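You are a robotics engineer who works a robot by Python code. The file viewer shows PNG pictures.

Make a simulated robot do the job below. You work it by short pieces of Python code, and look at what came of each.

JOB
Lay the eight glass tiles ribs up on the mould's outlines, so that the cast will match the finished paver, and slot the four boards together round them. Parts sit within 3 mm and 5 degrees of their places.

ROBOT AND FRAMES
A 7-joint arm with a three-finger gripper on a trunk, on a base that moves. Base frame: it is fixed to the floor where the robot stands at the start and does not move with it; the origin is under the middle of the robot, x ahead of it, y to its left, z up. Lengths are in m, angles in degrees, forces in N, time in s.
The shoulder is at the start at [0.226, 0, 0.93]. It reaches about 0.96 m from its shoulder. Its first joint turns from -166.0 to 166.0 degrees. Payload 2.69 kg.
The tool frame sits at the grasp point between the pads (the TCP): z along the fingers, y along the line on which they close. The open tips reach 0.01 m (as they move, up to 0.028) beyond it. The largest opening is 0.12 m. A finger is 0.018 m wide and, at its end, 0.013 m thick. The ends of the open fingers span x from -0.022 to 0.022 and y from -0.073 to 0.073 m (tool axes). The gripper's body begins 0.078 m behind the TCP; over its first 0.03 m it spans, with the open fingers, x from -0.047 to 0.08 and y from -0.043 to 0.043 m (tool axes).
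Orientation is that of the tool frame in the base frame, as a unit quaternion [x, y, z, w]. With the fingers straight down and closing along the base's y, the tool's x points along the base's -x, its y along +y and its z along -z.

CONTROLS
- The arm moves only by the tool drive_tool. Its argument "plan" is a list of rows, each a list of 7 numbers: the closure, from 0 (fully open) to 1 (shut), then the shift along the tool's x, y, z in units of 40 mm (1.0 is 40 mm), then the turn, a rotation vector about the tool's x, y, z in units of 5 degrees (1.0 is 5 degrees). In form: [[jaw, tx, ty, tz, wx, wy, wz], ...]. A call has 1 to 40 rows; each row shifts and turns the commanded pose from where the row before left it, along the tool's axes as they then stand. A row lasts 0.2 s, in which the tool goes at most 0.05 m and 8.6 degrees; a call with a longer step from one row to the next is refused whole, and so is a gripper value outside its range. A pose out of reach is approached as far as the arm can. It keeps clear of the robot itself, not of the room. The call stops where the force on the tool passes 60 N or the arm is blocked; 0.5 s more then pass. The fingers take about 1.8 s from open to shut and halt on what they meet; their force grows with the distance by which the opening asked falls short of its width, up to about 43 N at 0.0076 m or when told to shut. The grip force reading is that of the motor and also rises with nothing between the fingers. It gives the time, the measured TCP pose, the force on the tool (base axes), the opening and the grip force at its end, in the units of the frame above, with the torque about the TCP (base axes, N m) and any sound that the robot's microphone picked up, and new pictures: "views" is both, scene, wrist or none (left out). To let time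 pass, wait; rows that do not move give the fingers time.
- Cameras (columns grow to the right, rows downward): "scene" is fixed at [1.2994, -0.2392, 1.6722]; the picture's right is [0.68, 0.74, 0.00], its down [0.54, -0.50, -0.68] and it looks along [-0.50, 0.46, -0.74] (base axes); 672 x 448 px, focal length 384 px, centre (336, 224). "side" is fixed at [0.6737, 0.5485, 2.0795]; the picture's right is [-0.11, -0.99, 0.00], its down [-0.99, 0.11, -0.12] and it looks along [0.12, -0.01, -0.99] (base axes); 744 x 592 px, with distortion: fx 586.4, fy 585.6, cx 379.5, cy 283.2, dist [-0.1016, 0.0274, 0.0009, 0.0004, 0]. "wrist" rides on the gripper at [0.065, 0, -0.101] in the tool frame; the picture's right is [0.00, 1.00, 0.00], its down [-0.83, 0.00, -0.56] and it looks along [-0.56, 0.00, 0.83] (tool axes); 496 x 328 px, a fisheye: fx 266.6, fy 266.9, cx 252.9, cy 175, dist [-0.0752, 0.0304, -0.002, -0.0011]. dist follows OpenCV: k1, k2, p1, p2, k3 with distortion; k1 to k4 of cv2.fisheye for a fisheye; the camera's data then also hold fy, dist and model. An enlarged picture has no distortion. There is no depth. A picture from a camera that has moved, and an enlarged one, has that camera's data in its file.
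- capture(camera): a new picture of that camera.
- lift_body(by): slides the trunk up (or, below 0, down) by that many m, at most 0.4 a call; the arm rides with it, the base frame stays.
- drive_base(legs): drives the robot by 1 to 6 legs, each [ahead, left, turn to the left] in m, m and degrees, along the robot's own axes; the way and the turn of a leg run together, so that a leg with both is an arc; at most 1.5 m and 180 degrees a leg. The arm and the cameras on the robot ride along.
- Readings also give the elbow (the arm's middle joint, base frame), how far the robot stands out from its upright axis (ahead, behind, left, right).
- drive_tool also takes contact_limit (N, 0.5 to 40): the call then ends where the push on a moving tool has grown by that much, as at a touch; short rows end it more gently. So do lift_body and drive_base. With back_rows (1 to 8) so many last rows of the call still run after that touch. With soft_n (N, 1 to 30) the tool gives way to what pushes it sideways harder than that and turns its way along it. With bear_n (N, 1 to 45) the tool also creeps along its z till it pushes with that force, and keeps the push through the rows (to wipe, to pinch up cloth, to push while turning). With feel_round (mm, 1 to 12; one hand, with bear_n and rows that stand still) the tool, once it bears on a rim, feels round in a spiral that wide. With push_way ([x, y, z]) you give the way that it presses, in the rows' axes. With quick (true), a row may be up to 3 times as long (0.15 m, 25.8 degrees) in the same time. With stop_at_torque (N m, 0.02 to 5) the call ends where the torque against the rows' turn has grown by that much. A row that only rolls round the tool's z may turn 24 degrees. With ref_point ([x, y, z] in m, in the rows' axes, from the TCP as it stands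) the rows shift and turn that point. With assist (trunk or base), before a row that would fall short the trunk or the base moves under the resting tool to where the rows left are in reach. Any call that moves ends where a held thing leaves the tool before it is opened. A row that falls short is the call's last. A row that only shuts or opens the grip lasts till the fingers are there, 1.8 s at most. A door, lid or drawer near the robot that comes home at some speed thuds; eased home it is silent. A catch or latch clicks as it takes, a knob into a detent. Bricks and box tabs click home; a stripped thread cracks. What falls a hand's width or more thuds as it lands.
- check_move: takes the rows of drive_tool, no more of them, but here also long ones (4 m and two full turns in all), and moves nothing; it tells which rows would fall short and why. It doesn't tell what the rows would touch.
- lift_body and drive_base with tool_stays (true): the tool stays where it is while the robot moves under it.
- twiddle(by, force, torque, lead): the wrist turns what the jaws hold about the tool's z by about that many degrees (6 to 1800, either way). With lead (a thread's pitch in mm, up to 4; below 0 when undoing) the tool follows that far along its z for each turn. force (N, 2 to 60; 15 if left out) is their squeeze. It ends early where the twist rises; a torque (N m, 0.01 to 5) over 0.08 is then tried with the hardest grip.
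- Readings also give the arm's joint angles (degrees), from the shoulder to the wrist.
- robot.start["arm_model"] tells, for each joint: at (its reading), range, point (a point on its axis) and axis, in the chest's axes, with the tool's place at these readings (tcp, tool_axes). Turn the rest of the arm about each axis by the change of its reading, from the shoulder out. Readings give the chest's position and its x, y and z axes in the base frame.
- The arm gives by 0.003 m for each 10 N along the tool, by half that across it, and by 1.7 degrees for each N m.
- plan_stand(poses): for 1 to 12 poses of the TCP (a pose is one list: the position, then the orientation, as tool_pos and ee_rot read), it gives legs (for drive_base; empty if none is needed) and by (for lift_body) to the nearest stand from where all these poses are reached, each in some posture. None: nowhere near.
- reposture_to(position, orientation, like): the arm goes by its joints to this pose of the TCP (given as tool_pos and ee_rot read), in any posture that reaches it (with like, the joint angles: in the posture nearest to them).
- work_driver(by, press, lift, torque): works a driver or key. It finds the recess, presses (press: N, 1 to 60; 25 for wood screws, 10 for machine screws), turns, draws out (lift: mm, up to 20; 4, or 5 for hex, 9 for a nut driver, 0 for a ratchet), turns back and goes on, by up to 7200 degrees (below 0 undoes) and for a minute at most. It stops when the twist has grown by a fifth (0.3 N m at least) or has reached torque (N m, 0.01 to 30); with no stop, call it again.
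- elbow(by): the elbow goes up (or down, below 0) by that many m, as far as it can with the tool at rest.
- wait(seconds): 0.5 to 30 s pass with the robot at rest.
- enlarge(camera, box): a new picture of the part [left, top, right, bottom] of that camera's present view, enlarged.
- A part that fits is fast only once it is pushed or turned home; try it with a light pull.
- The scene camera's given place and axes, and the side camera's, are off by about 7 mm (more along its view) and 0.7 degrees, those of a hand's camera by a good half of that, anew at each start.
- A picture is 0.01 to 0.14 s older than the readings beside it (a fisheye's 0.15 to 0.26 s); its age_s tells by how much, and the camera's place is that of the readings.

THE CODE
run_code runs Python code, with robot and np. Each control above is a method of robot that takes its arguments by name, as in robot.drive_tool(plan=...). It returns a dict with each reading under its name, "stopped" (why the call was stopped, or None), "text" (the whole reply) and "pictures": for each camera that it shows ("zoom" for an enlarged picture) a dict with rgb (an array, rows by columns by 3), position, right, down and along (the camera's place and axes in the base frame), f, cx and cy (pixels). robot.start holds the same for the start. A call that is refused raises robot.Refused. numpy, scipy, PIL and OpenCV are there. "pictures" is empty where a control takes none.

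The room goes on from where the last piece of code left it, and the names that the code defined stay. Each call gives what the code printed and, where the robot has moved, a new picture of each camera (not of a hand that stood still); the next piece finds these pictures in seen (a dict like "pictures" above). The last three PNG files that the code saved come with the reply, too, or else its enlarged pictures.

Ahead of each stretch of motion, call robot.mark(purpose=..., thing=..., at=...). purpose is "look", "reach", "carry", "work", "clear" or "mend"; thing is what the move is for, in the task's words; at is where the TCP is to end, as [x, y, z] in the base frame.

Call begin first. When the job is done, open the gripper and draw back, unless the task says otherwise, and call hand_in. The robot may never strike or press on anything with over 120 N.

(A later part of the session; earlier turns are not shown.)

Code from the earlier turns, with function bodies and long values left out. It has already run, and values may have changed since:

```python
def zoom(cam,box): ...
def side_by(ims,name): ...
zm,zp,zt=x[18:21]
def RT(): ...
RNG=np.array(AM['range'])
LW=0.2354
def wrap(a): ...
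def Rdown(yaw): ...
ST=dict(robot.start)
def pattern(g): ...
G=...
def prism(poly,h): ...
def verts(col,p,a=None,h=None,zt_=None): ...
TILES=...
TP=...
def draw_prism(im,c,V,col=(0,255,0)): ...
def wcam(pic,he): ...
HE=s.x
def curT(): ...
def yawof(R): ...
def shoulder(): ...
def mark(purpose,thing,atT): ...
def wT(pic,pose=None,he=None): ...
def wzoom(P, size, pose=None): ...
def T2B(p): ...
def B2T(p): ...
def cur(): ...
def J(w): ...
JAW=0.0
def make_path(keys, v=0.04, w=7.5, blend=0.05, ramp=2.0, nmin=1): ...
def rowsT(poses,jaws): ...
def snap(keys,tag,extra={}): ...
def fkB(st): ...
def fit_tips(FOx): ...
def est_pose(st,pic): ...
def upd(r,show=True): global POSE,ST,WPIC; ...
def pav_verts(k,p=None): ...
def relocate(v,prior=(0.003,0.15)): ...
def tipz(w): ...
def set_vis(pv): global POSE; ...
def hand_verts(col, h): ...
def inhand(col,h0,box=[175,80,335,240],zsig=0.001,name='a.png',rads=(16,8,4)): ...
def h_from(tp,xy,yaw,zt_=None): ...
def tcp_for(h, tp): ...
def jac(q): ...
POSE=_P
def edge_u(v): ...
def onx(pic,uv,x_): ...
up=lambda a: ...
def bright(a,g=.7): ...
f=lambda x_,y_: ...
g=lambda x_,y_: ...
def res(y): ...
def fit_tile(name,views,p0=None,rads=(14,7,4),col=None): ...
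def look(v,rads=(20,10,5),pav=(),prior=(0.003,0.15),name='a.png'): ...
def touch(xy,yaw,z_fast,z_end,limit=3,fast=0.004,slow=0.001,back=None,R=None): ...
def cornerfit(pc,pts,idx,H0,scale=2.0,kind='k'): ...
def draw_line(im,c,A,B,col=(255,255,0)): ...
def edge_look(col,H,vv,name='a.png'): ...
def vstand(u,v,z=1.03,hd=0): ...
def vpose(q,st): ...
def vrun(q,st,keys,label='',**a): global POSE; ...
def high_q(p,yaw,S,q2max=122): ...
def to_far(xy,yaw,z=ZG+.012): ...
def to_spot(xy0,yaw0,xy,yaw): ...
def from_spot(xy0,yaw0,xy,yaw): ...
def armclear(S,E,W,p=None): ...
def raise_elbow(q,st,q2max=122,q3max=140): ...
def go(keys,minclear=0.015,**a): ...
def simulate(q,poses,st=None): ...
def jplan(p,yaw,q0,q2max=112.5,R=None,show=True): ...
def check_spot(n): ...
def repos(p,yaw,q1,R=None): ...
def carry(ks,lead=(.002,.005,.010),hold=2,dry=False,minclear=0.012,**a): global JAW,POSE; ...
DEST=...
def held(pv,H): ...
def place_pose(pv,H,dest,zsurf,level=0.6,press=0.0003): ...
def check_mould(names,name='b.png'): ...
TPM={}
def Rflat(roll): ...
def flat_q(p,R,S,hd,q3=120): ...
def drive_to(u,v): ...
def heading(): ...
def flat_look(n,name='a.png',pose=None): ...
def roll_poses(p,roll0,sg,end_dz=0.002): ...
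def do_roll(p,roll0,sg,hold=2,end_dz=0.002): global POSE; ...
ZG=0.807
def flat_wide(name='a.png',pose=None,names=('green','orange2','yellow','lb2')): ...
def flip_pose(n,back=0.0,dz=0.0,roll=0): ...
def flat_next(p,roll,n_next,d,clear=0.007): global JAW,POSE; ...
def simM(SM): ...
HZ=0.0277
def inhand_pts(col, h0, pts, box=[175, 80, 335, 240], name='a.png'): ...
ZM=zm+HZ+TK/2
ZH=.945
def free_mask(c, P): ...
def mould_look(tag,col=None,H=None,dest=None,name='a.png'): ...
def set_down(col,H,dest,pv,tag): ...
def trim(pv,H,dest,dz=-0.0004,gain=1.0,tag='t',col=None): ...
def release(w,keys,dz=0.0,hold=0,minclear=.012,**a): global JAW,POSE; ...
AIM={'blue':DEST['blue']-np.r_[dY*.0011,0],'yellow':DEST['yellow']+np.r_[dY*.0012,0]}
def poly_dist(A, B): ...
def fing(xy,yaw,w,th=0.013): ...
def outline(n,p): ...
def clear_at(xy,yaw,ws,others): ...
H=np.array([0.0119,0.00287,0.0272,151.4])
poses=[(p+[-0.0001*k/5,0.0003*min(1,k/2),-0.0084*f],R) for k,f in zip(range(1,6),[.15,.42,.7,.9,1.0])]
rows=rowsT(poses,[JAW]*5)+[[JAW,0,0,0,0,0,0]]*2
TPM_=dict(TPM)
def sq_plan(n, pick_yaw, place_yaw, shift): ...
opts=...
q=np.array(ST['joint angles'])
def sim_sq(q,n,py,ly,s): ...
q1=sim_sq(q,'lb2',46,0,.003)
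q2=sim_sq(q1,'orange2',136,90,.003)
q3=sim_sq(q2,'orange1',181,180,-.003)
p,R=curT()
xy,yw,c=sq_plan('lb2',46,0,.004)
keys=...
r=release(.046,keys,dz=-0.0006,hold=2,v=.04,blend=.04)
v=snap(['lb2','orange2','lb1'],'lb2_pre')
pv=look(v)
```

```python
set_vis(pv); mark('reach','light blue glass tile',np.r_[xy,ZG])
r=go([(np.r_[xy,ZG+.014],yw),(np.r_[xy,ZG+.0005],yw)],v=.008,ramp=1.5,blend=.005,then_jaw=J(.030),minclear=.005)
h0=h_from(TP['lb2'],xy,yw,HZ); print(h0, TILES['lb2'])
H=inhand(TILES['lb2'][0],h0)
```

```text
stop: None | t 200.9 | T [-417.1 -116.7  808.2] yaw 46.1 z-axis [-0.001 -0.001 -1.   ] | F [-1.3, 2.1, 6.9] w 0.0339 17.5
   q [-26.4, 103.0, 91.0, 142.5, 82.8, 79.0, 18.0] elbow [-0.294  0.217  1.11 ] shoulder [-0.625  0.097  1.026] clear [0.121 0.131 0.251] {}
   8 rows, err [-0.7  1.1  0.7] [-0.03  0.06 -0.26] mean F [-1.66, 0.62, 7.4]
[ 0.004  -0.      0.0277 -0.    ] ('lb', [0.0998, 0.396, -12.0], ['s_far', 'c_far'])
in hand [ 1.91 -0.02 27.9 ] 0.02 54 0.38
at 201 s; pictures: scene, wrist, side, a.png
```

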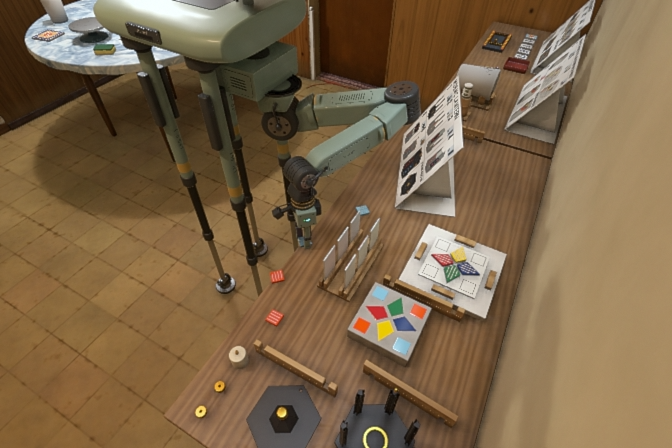

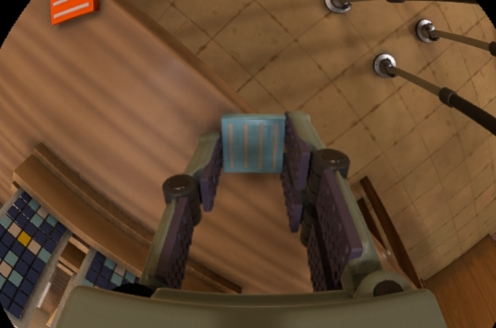

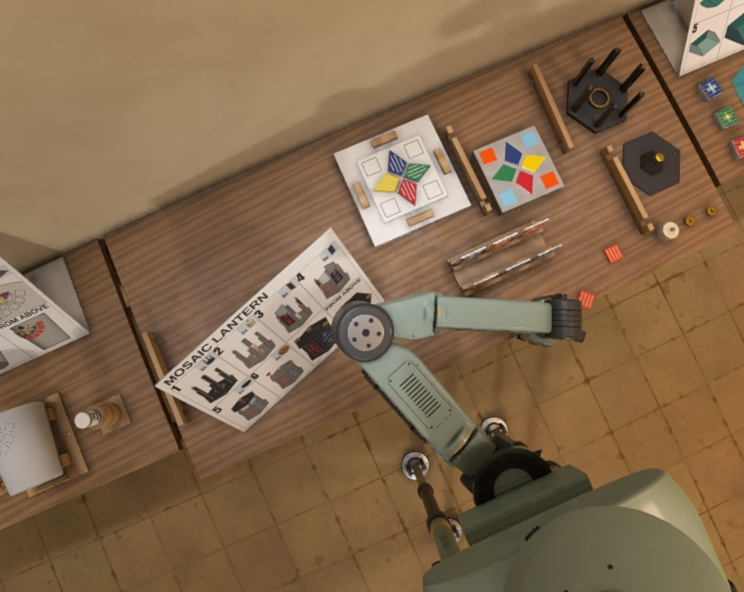

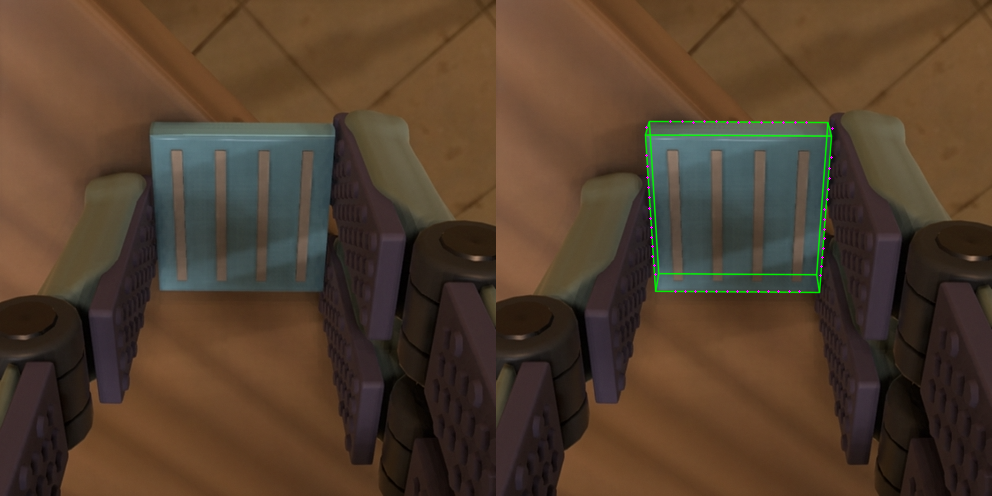

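```python
dest=np.array([.0522,.0522,180.]) if False else DEST['lb2'].copy()
def sq_dest(n,H,ly):
    d=DEST[n].copy(); a=ly+180-H[3]; d[2]=90*np.round(a/90); return d
dest=sq_dest('lb2',H,0); c,y=tcp_for(H,dest); y=float(wrap(y)); print(dest,c,y)
p,R=curT()
mark('carry','light blue glass tile',np.r_[c,ZM])
ks=[(np.r_[p[:2]+[.008,.003],ZG+.07],yw),(np.array([-0.37,-0.1,ZH]),42),(np.array([0.0,0.035,ZH]),y+4),(np.r_[c,ZM+.05],y),(np.r_[c,ZM+.018],y)]
r=carry(ks,v=.035,blend=.04,ramp=2.5)
if r:
    H2=inhand('lb',H,name='b.png'); pv=mould_look('lb2_m',col='lb',H=H,dest=dest)
```

```text
[  0.0522   0.0522 180.    ] [0.0541 0.0522] 0.019065180486961708
26 rows; card [ 84.  31. 100.] end q [-22.  94.  86.  51.  90.  96. 151.] margins [125.  17.  57.   5.  74.  12.  21.]
stop: None | t 206.2 | T [ 56.2  53.  845.3] yaw 0.1 z-axis [-0.002 -0.006 -1.   ] | F [0.6, 0.6, -0.2] w 0.0339 17.0
   q [-22.1, 93.8, 87.2, 50.0, 88.5, 94.5, 151.4] elbow [-0.275  0.198  1.052] shoulder [-0.625  0.097  1.026] clear [0.081 0.028 0.131] {}
   err [ 2.1  0.8 -7.2] [-0.36  0.09  0.06]
in hand [ 1.62 -0.01 28.58] -0.22 52 0.48
vision-reading [-1.7 -1.5  1.8] [-0.1  -0.19  0.09] pose [ 54.6  51.4 847.2] yaw 0.17 [ 0.0016 -0.008  -1.    ] n [7, 54, 12, 0] res 0.18
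held tile at [ 52.7  51.2 819.3] -179.9  off by [ 0.5 -1. ] 0.1  gap 12.5
at 206 s; pictures: scene, wrist, side, b.png, a.png
```

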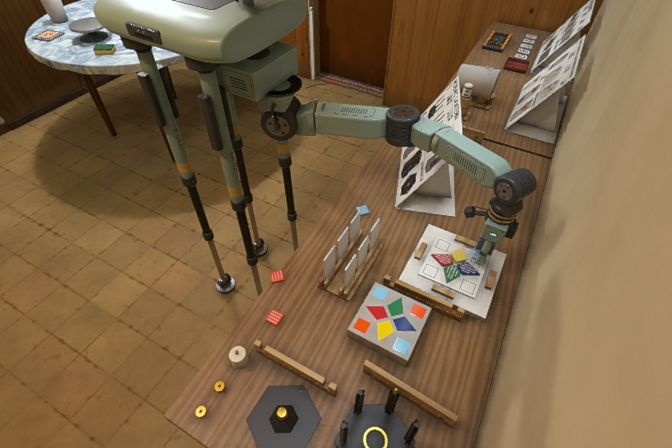

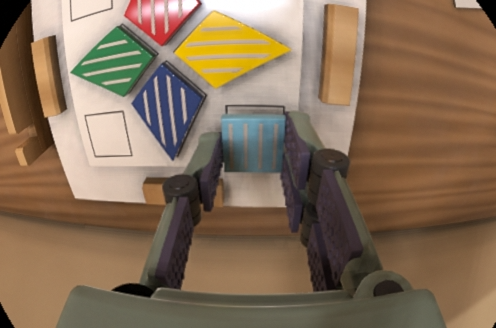

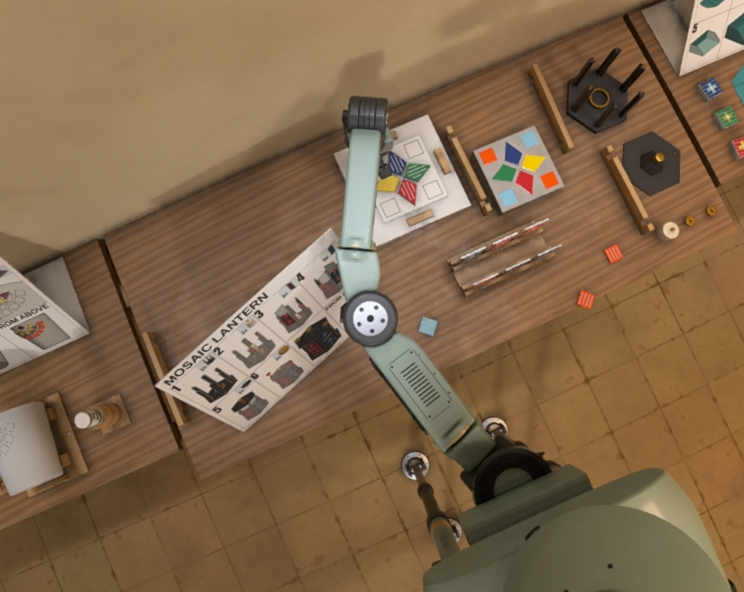

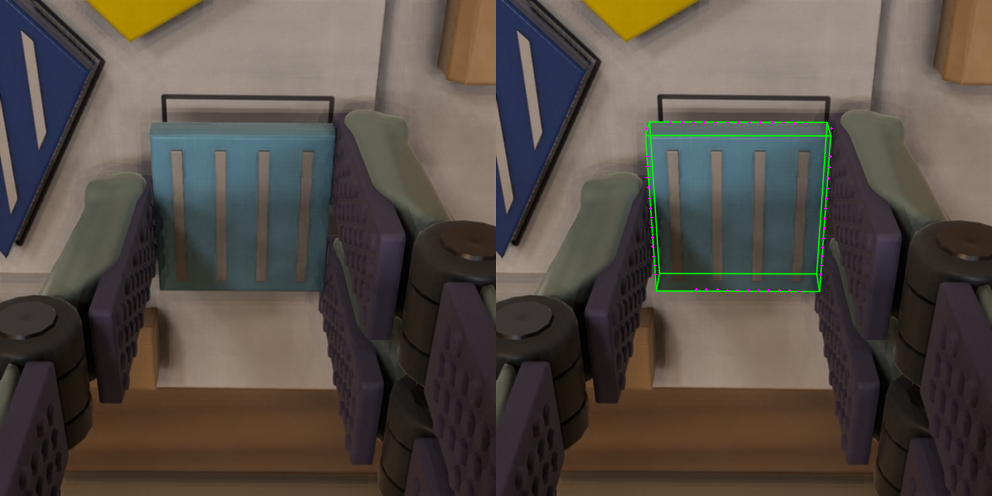

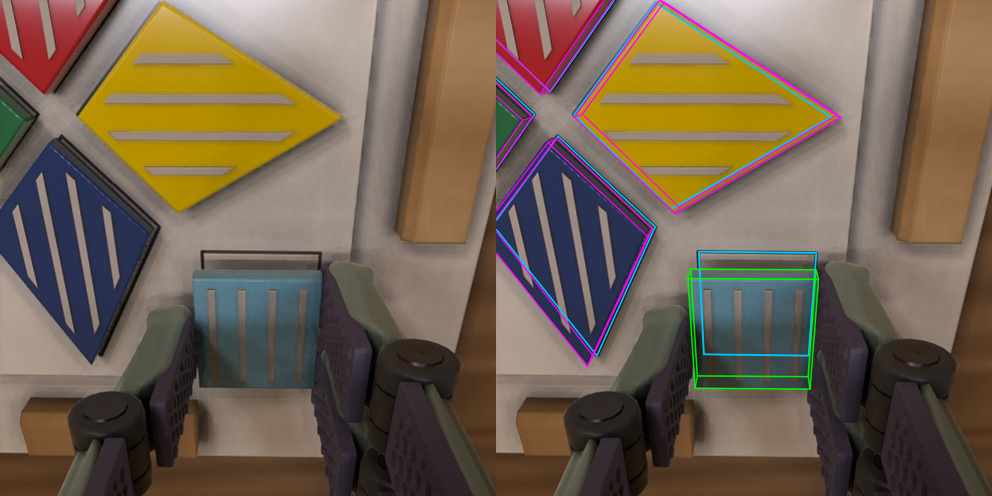

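```python
H=(H+H2)/2; H[2]=0.028
pv=set_down('lb',H,dest,pv,'lb2_m2')
def wfit(n,pv,hw=.10,show=None):
    pic=wzoom([*DEST[n][:2],zm+.004],hw); c=wT(pic,pv)
    p=fit_tile(n,[(c,zm)],TPM.get(n,DEST[n]),rads=(10,5,3)); print('    off by',np.round((p[:2]-DEST[n][:2])*1000,2))
    if show:
        im=pic['rgb'].copy(); draw_prism(im,c,verts(TILES[n][0],p,zt_=zm)); side_by([pic['rgb'],im],show)
    return p
p_=wfit('yellow',pv,show='b.png')
```

```text
held at [ 52.9  51.2 819.2] -179.7 off by [ 0.7 -1. ] 0.3 gap 12.4
stop: None | t 207.7 | T [ 54.4  50.8 836.2] yaw -0.4 z-axis [-0.001 -0.007 -1.   ] | F [-0.4, 0.0, -0.6] w 0.0339 16.5
   q [-22.5, 93.1, 87.5, 51.1, 88.8, 93.7, 151.1] elbow [-0.277  0.2    1.049] shoulder [-0.625  0.097  1.026] clear [0.081 0.026 0.134] {}
   7 rows, err [ 0.4 -1.5  1.2] [-0.23  0.11 -0.28] mean F [0.29, 0.08, -0.41]
vision-reading [-1.3 -1.8  0.4] [ 0.1  -0.24  0.09] pose [ 53.1  49.  836.6] yaw -0.29 [ 0.0028 -0.0056 -1.    ] n [0, 50, 8, 0] res 0.28
held tile at [ 51.4  48.8 808.6] 179.8  off by [-0.7 -3.3] -0.2  gap 1.8
yellow [-0.2 36. ] 90.0 38 0.5
    off by [-0.2  1.5]
at 208 s; pictures: scene, wrist, side, a.png, b.png
```

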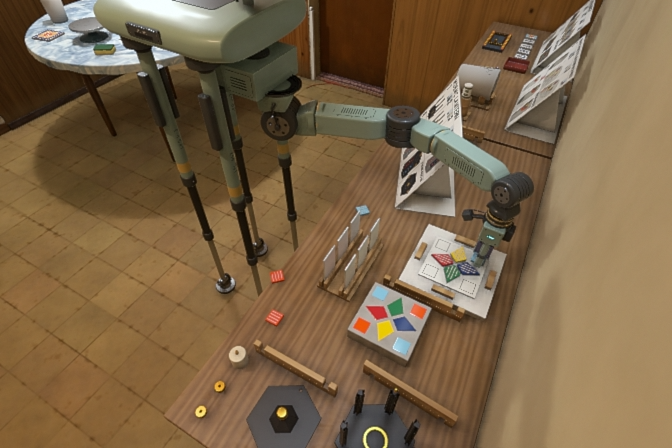

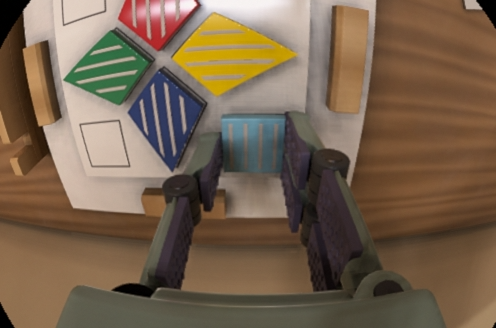

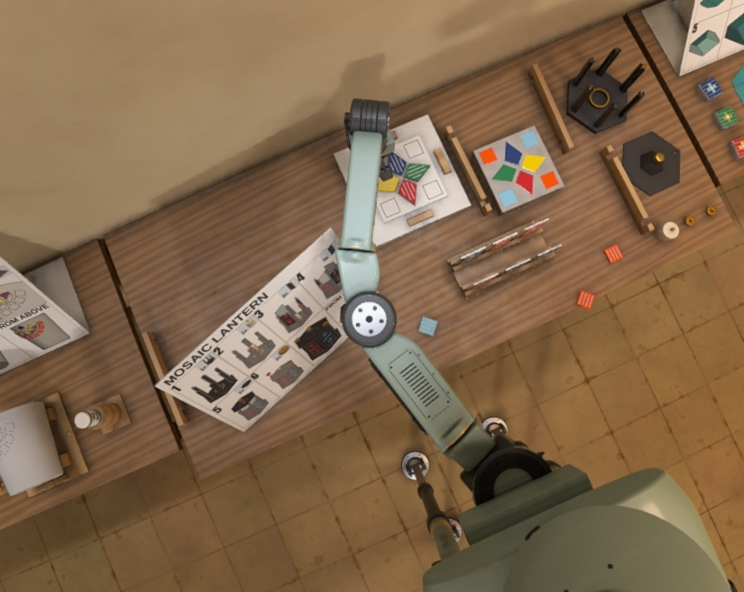

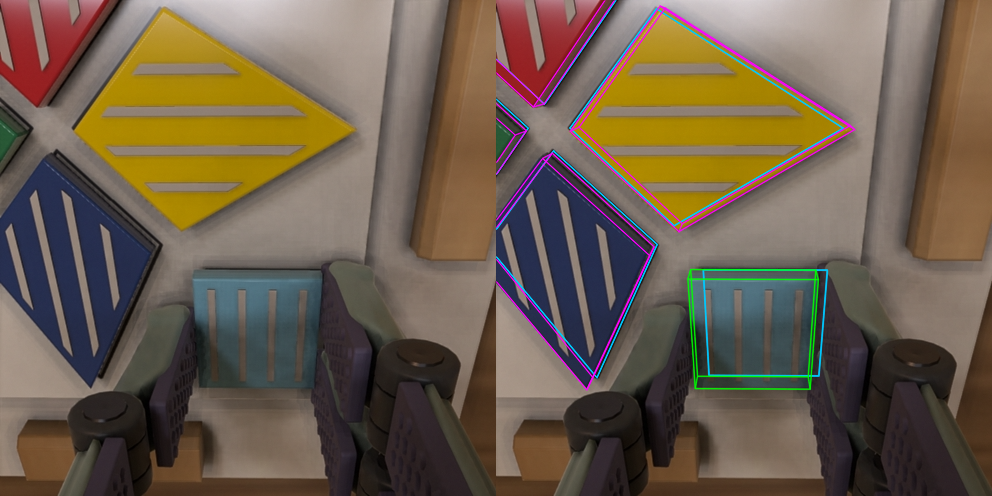

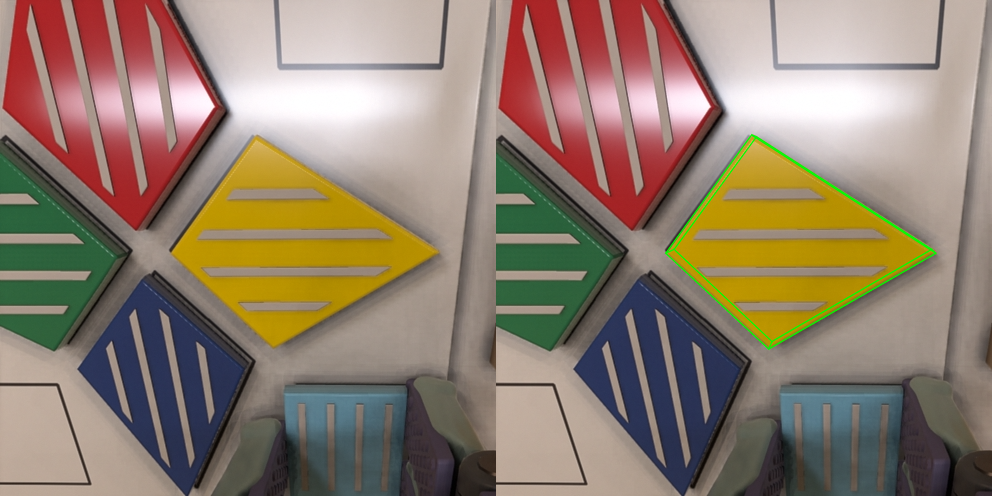

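```python
TPM['yellow']=p_
pv=trim(pv,H,dest,dz=-0.0010,gain=0.75,tag='lb2_t',col='lb')
```

```text
stop: None | t 208.6 | T [ 54.5  53.4 836.6] yaw -0.4 z-axis [-0.002 -0.006 -1.   ] | F [-0.3, -0.3, -1.2] w 0.0339 16.9
   q [-22.7, 93.1, 87.5, 51.2, 88.8, 93.7, 151.3] elbow [-0.279  0.201  1.047] shoulder [-0.625  0.097  1.026] clear [0.081 0.025 0.132] {}
   mean F [-0.58, 0.29, -0.09]
vision-reading [-1.3 -1.7  0.2] [ 0.05 -0.25  0.1 ] pose [ 53.1  51.7 836.8] yaw -0.31 [ 0.0024 -0.0055 -1.    ] n [0, 50, 8, 0] res 0.23
held tile at [ 51.4  51.5 808.8] 179.8  off by [-0.8 -0.7] -0.2  gap 1.9
at 209 s; pictures: scene, wrist, side, a.png
```

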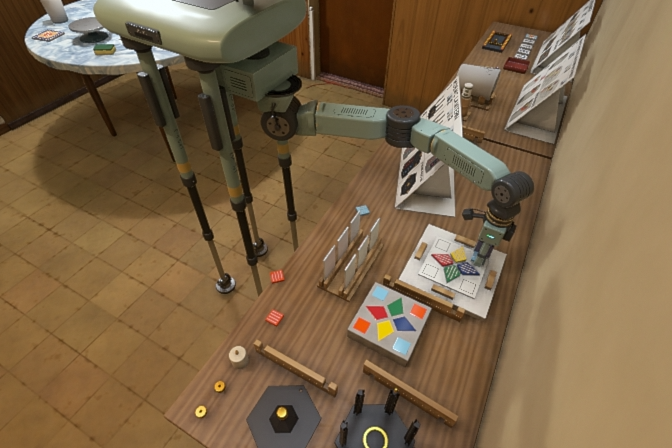

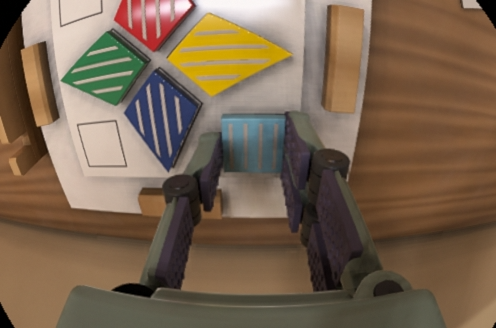

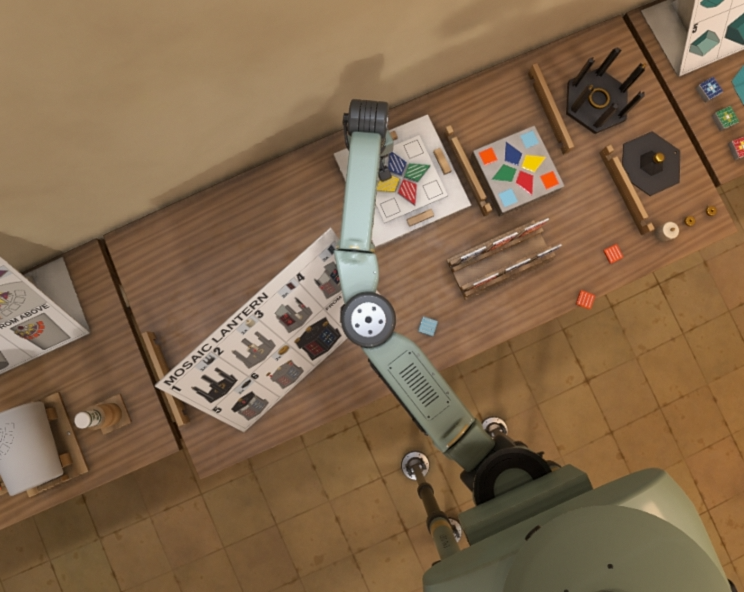

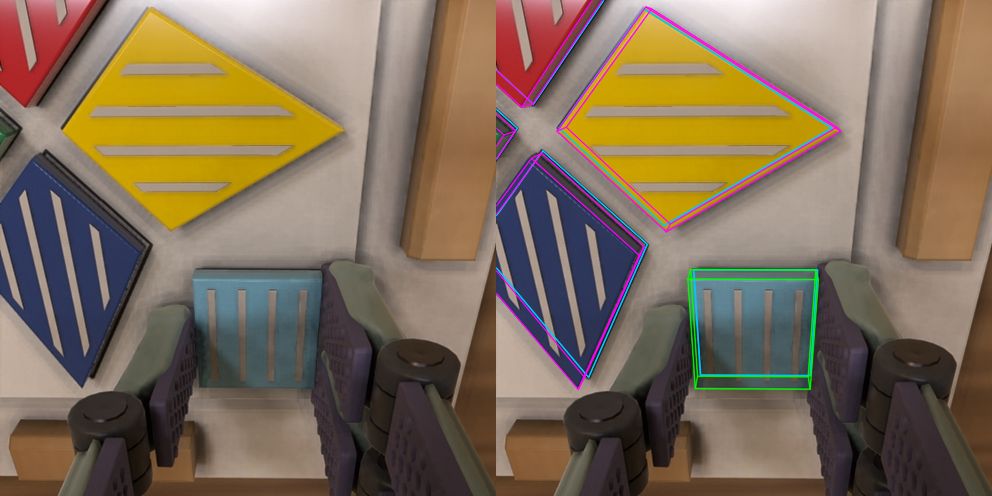

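```python
def release2(w,keys,d,hold=2,minclear=.012,dry=False,**a):
    global JAW,POSE
    p,R=curT(); pre=rowsT([(p+np.array(d),R)],[JAW])+[[JAW,0,0,0,0,0,0]]
    J0=JAW; JAW=J(w); _P=POSE; set_vis((p+np.array(d),R)); poses,jaws=make_path(keys,**a); JAW=J0
    rows=pre+[[J(w),0,0,0,0,0,0]]+rowsT(poses,jaws)+[[float(jaws[-1]),0,0,0,0,0,0]]*hold; POSE=_P
    sim=simulate(ST['joint angles'],poses); S=shoulder()
    cl=np.array([armclear(S,E,p_-LW*R_[:,2],p_) for (q,E),(p_,R_) in zip(sim,poses)]); Q=np.array([q for q,E in sim])
    print(len(rows),'rows; card',np.round(cl.min(0)*1000),'end q',np.round(Q[-1]),'margins',np.round(np.minimum(Q-RNG[:,0],RNG[:,1]-Q).min(0)))
    ck=robot.check_move(plan=rows[:40])['text']
    if dry or len(rows)>40 or 'every row' not in ck or cl.min()<minclear: print('NOT RUN',ck); return None
    r=robot.drive_tool(plan=rows); JAW=float(jaws[-1]); upd(r); print('   err',np.round((curT()[0]-poses[-1][0])*1000,1)); return r
set_vis(pv); p,R=curT()
xy,yw,c=sq_plan('orange2',136,90,.004); print(xy,yw,c)
keys=[(p+[0.001,0.001,.03],R,J(.042)),(np.array([0.02,0.02,ZH]),12,J(.046)),(np.array([-0.365,-0.24,ZH]),118),(np.r_[xy,ZG+0.07],yw),(np.r_[xy,ZG+0.03],yw)]
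mark('reach','orange glass tile',np.r_[xy,ZG+0.03])
r=release2(.042,keys,[.0004,.0004,-0.002],v=.04,blend=.04)
if r:
    check_mould(['red','green','blue','lb2'])
    v=snap(['orange2','orange1'],'or2_pre'); pv=look(v)
```

```text
[-0.4192 -0.2642] 135.7141913471749 [-0.0522  0.0562]
28 rows; card [ 83.  28. 124.] end q [ -1. 109.  93. 121.  75.  78. -74.] margins [135.  12.  54.  26.  75.  13.  21.]
stop: None | t 214.5 | T [-417.5 -262.6  837.1] yaw 135.8 z-axis [-0.003  0.007 -1.   ] | F [0.3, 0.0, -0.9] w 0.0466 0.0
   q [-1.6, 104.6, 90.5, 120.6, 77.3, 82.5, -74.4] elbow [-0.274  0.068  1.113] shoulder [-0.625  0.096  1.024] clear [0.158 0.168 0.383] {}
   err [1.7 1.6 0.1]
red [-34.3  -0.2] 180.2 43 0.11
    off by [ 0.22 -0.16] 0.15
green [  0.5 -34.7] 270.2 48 0.48
    off by [ 0.54 -0.21] 0.24
blue [34.8 -0.8] -0.7 57 0.67
    off by [ 0.24 -0.77] -0.75
lb2 [51.9 52.8] -0.2 76 0.39
    off by [-0.26  0.59] -0.19
vision-reading [ 0.9 -0.9  1.4] [0.06 0.04 0.23] pose [-416.6 -263.6  838.6] n [38, 12]
at 215 s; pictures: scene, wrist, side, b.png, a.png
```

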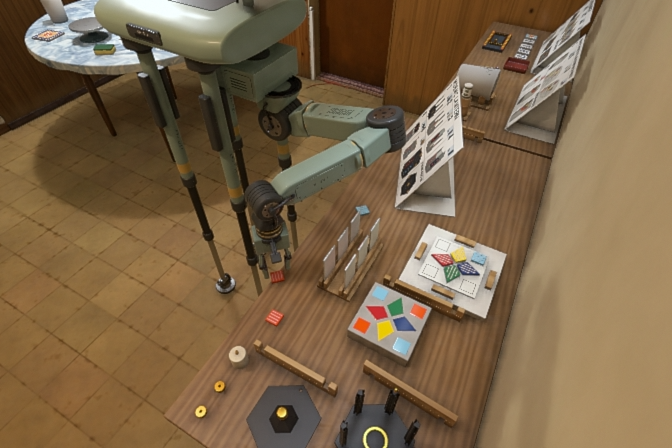

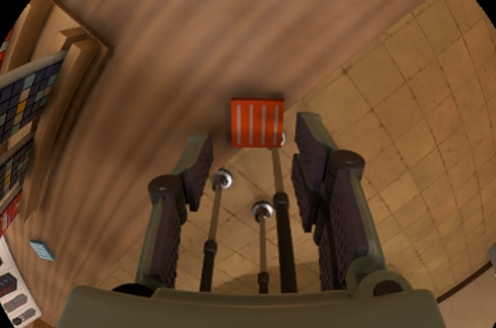

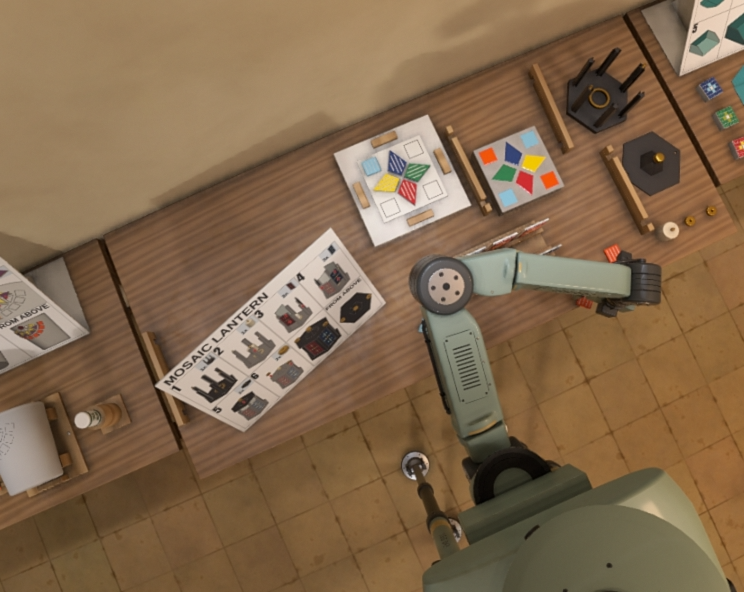

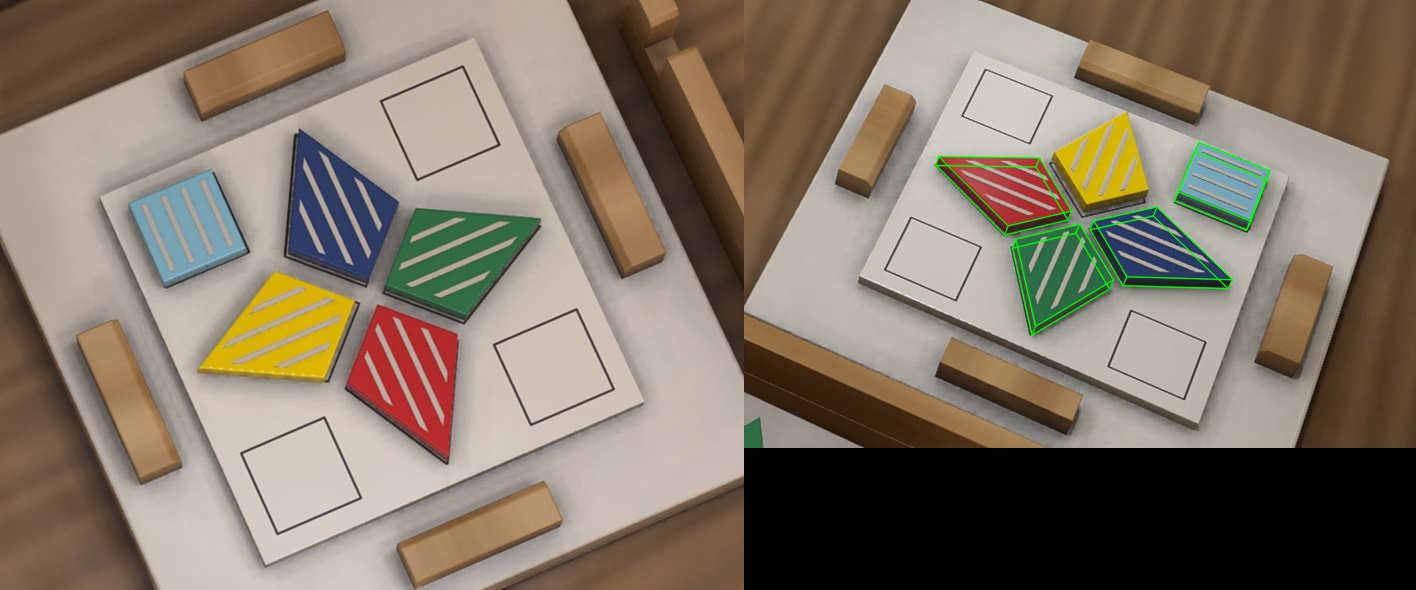

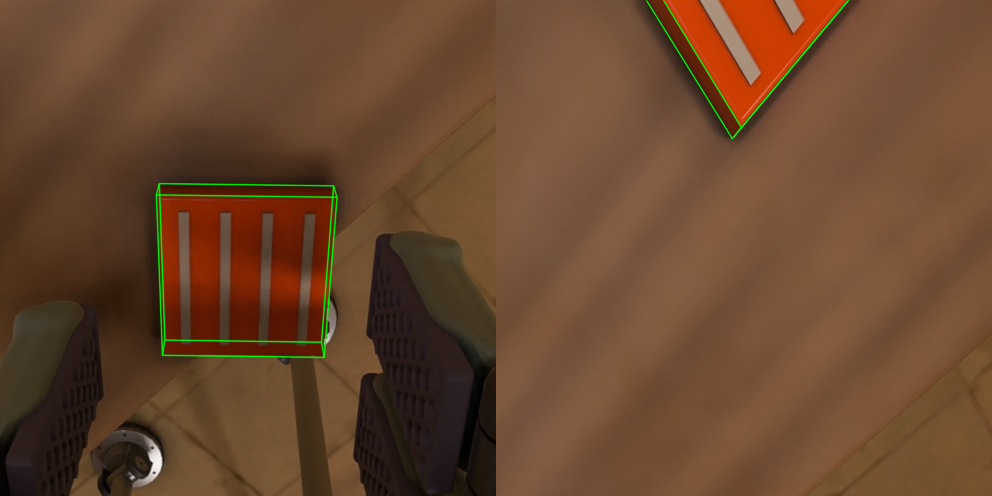

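```python
set_vis(pv); mark('reach','orange glass tile',np.r_[xy,ZG])
r=go([(np.r_[xy,ZG+.014],yw),(np.r_[xy,ZG+.0008],yw)],v=.008,ramp=1.5,blend=.005,then_jaw=J(.030),minclear=.005)
h0=h_from(TP['orange2'],xy,yw,HZ); print(h0, TILES['orange2'][0])
H=inhand(TILES['orange2'][0],h0)
```

```text
stop: None | t 216.7 | T [-419.2 -262.1  808. ] yaw 135.4 z-axis [ 0.001 -0.002 -1.   ] | F [-0.3, 1.6, 6.1] w 0.034 16.6
   q [-1.1, 102.7, 94.1, 121.6, 81.3, 79.9, -75.2] elbow [-0.274  0.063  1.1  ] shoulder [-0.625  0.097  1.024] clear [0.153 0.163 0.374] {}
   8 rows, err [-0.   2.1  0.2] [-0.12 -0.06 -0.34] mean F [0.21, 1.53, 5.81]
[ 0.004  -0.      0.0277 90.    ] orange
in hand [ 3.52 -0.05 28.03] 90.02 54 0.54
at 217 s; pictures: scene, wrist, side, a.png
```

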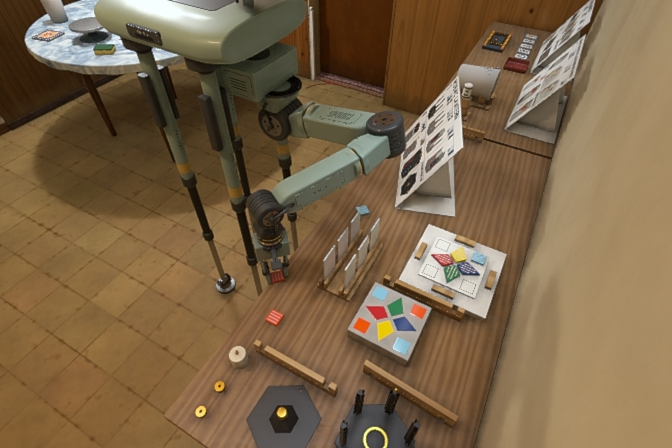

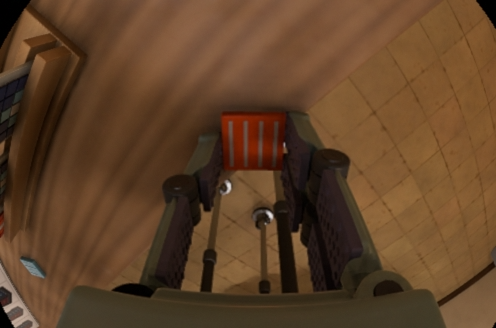

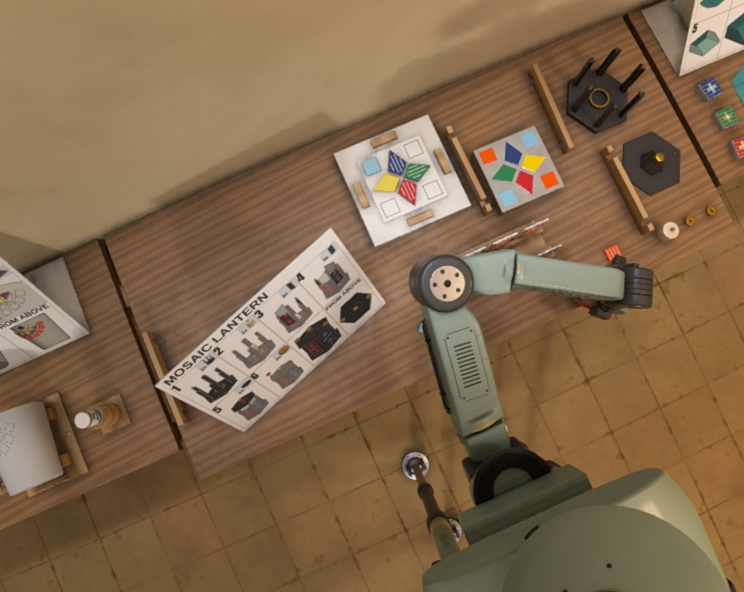

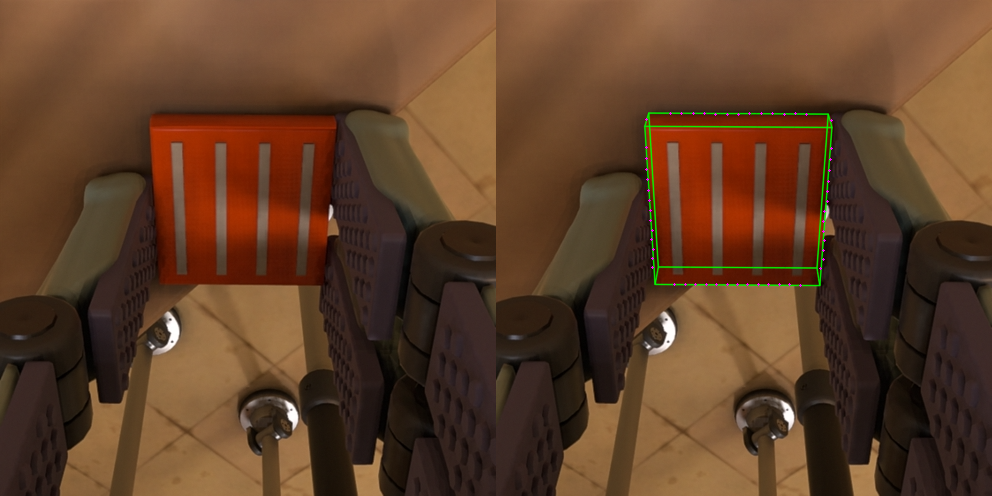

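```python
dest=sq_dest('orange2',H,90); c,y=tcp_for(H,dest); y=float(wrap(y)); print(dest,c,y)
p,R=curT()
mark('carry','orange glass tile',np.r_[c,ZM])
ks=[(np.r_[p[:2]+[.008,.003],ZG+.07],yw),(np.array([-0.37,-0.225,ZH]),130),(np.array([-0.09,0.025,ZH]),y+4),(np.r_[c,ZM+.05],y),(np.r_[c,ZM+.02],y)]
r=carry(ks,v=.035,blend=.04,ramp=2.5)
if r:
    H2=inhand('orange',H,name='b.png'); pv=mould_look('or2_m',col='orange',H=H,dest=dest)
```

```text
[ -0.0522   0.0522 180.    ] [-0.0522  0.0557] 90.01665305912553
26 rows; card [89. 37. 63.] end q [-39.  93.  83.  86.  88.  97.  43.] margins [125.  15.  53.  25.  76.  12.  97.]
stop: None | t 222.0 | T [-51.7  54.5 851.3] yaw 90.1 z-axis [-0.001 -0.005 -1.   ] | F [-0.4, -0.1, 0.7] w 0.034 16.8
   q [-39.5, 95.6, 87.2, 85.5, 84.3, 93.0, 43.2] elbow [-0.325  0.295  1.064] shoulder [-0.626  0.097  1.028] clear [0.101 0.039 0.065] {}
   err [ 0.5 -1.2 -3.2] [-0.29  0.08  0.04]
in hand [ 3.32 -0.02 28.68] 90.28 39 0.08
vision-reading [-0.1 -1.9 -0.6] [ 0.    0.06 -0.03] pose [-51.8  52.6 850.7] yaw 90.03 [-0.0023 -0.005  -1.    ] n [0, 26, 9, 0] res 0.16
held tile at [-51.9  48.9 822.7] -180.0  off by [ 0.3 -3.3] 0.0  gap 15.9
at 222 s; pictures: scene, wrist, side, b.png, a.png
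```

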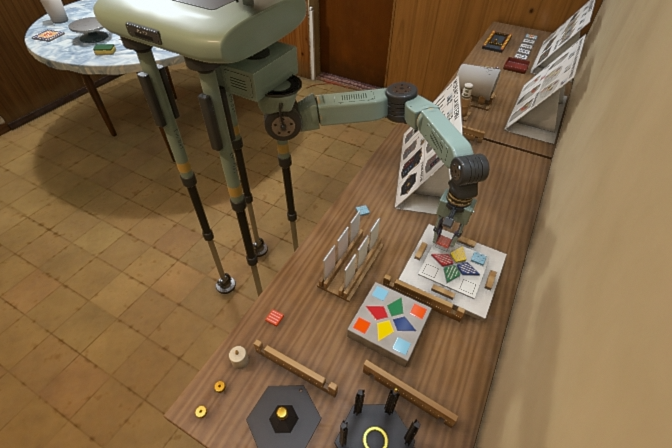

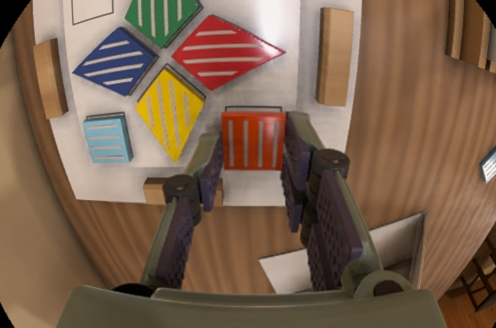

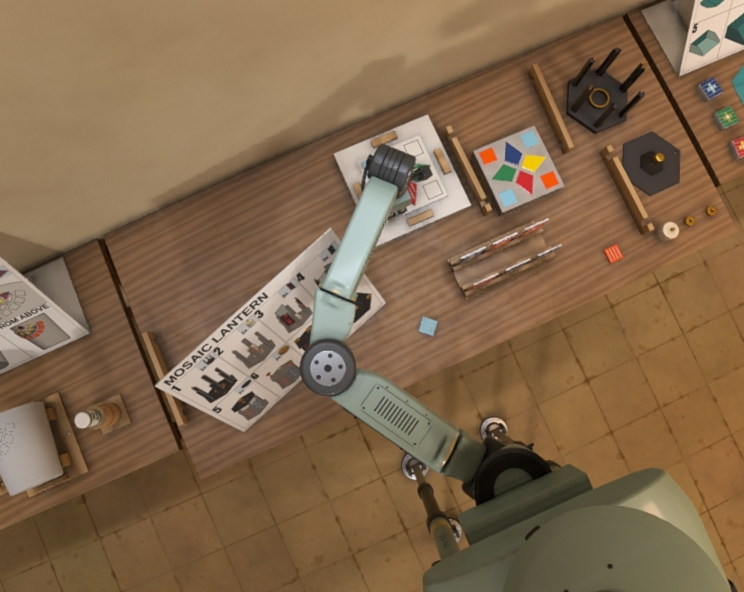

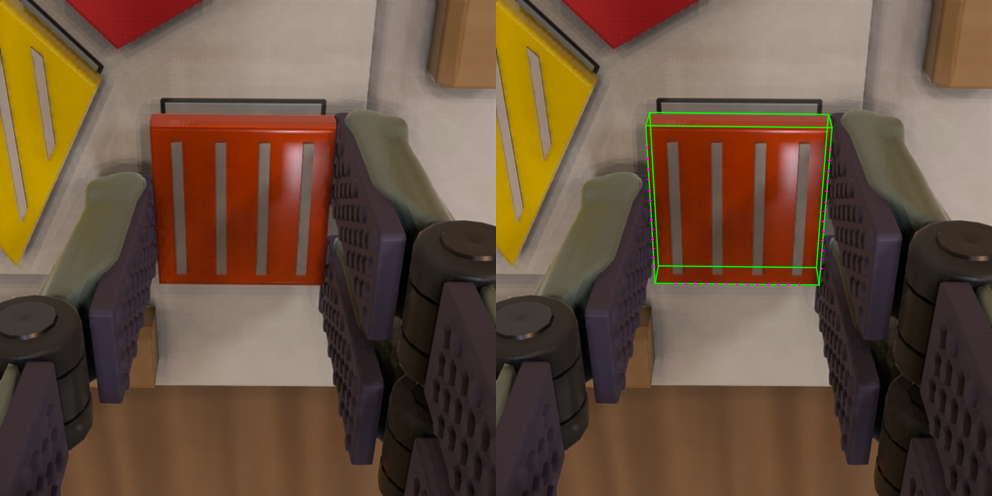

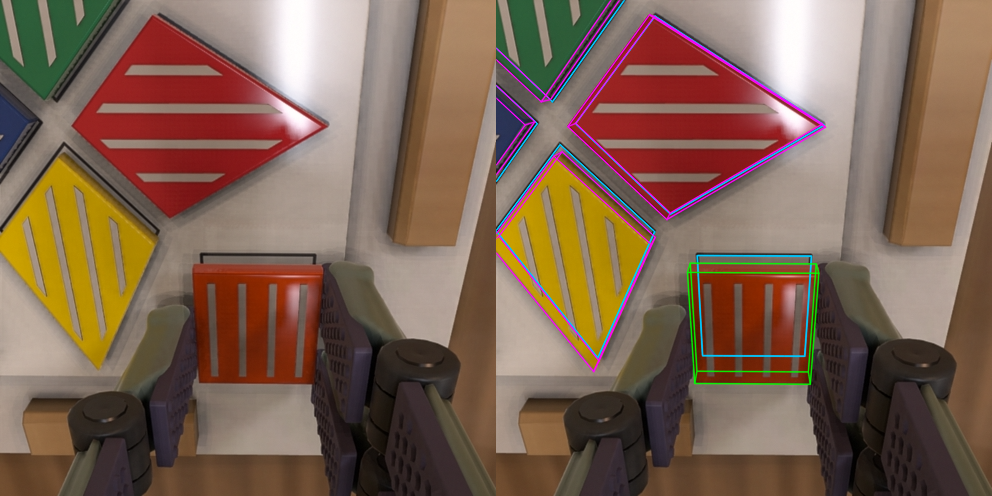

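```python
pv=set_down('orange',H,dest,pv,'or2_m2')
```

```text
held at [-51.9  48.9 822.7] -180.0 off by [ 0.3 -3.3] 0.0 gap 15.9
stop: None | t 223.7 | T [-52.   60.4 834.7] yaw 90.1 z-axis [-0.001 -0.005 -1.   ] | F [-0.1, 0.2, 0.0] w 0.034 16.6
   q [-40.3, 94.4, 88.3, 86.2, 85.4, 91.8, 43.4] elbow [-0.326  0.297  1.056] shoulder [-0.626  0.097  1.028] clear [0.097 0.03  0.061] {}
   8 rows, err [ 0.2  4.6 -0.3] [-0.18 -0.01  0.07] mean F [-0.43, 0.18, -0.5]
vision-reading [ 0.2 -3.6  0.3] [-0.    0.1  -0.02] pose [-51.8  56.7 835. ] yaw 90.07 [-0.0025 -0.0051 -1.    ] n [0, 18, 7, 0] res 0.06
held tile at [-51.8  53.1 807. ] -179.9  off by [0.3 0.9] 0.1  gap 0.2
at 224 s; pictures: scene, wrist, side, a.png
```

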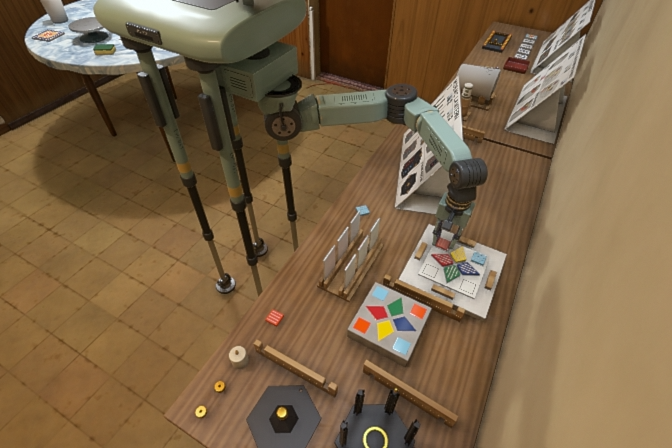

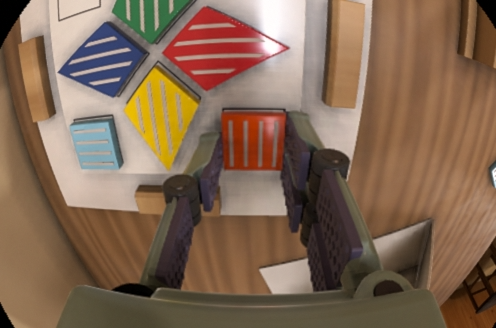

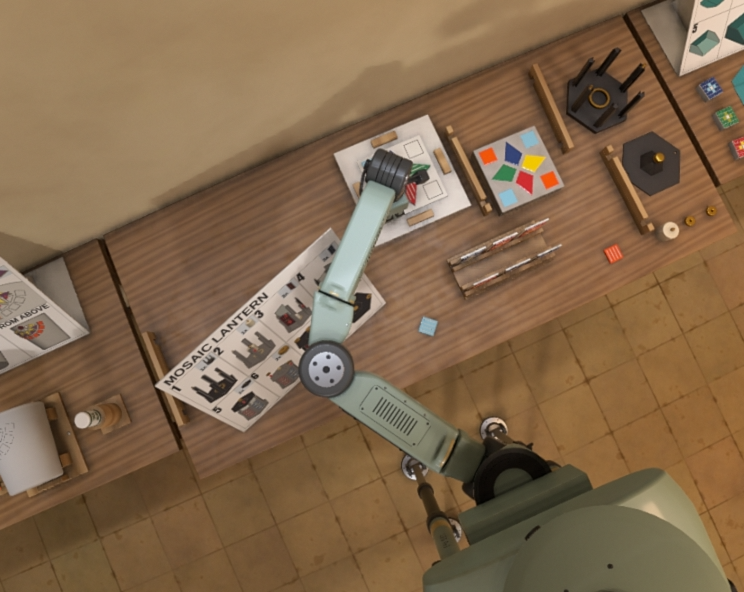

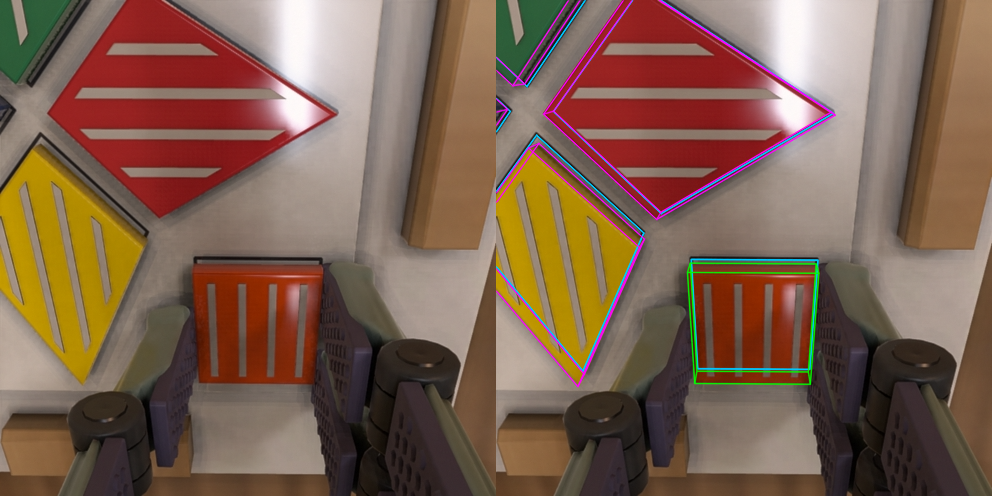

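```python
def edge_check(col,H,pv,dest,name='a.png',box=[205,92,301,188]):
    pic=zoom('wrist',box); im=pic['rgb'].copy(); c=wT(pic,pv)
    for pl_ in pattern(G): draw_prism(im,c,prism(pl_,0)+[0,0,zm],(0,200,255))
    draw_prism(im,wcam(pic,HE),hand_verts(col,H)); side_by([pic['rgb'],im],name); return pic
pic=edge_check('orange',H,pv,dest)
print(G)
print(pic['rgb'][60:130:2,250])
```

```text
[0.0171 0.0522 0.005  0.0281 0.0231 0.0703]
[[124 106  95]
 [125 107  96]
 [125 106  95]
 [124 106  95]
 [124 105  95]
 [124 106  96]
 [122 104  94]
 [123 105  95]
 [120 102  93]
 [120 102  92]
 [120 101  92]
 [120 100  90]
 [120 100  90]
 [121 100  90]
 [120 100  90]
 [120 100  91]
 [124 106  96]
 [ 71  55  50]
 [ 36  23  22]
 [ 49  40  38]
 [ 37  29  27]
 [ 44  36  35]
 [ 87  80  76]
 [ 85  78  73]
 [ 79  72  68]
 [ 76  67  62]
 [ 92  62  52]
 [111  54  41]
 [115  55  42]
 [116  56  42]
 [119  58  42]
 [120  57  42]
 [121  52  36]
 [122  49  32]
 [122  50  32]]
at 224 s; pictures: a.png
```

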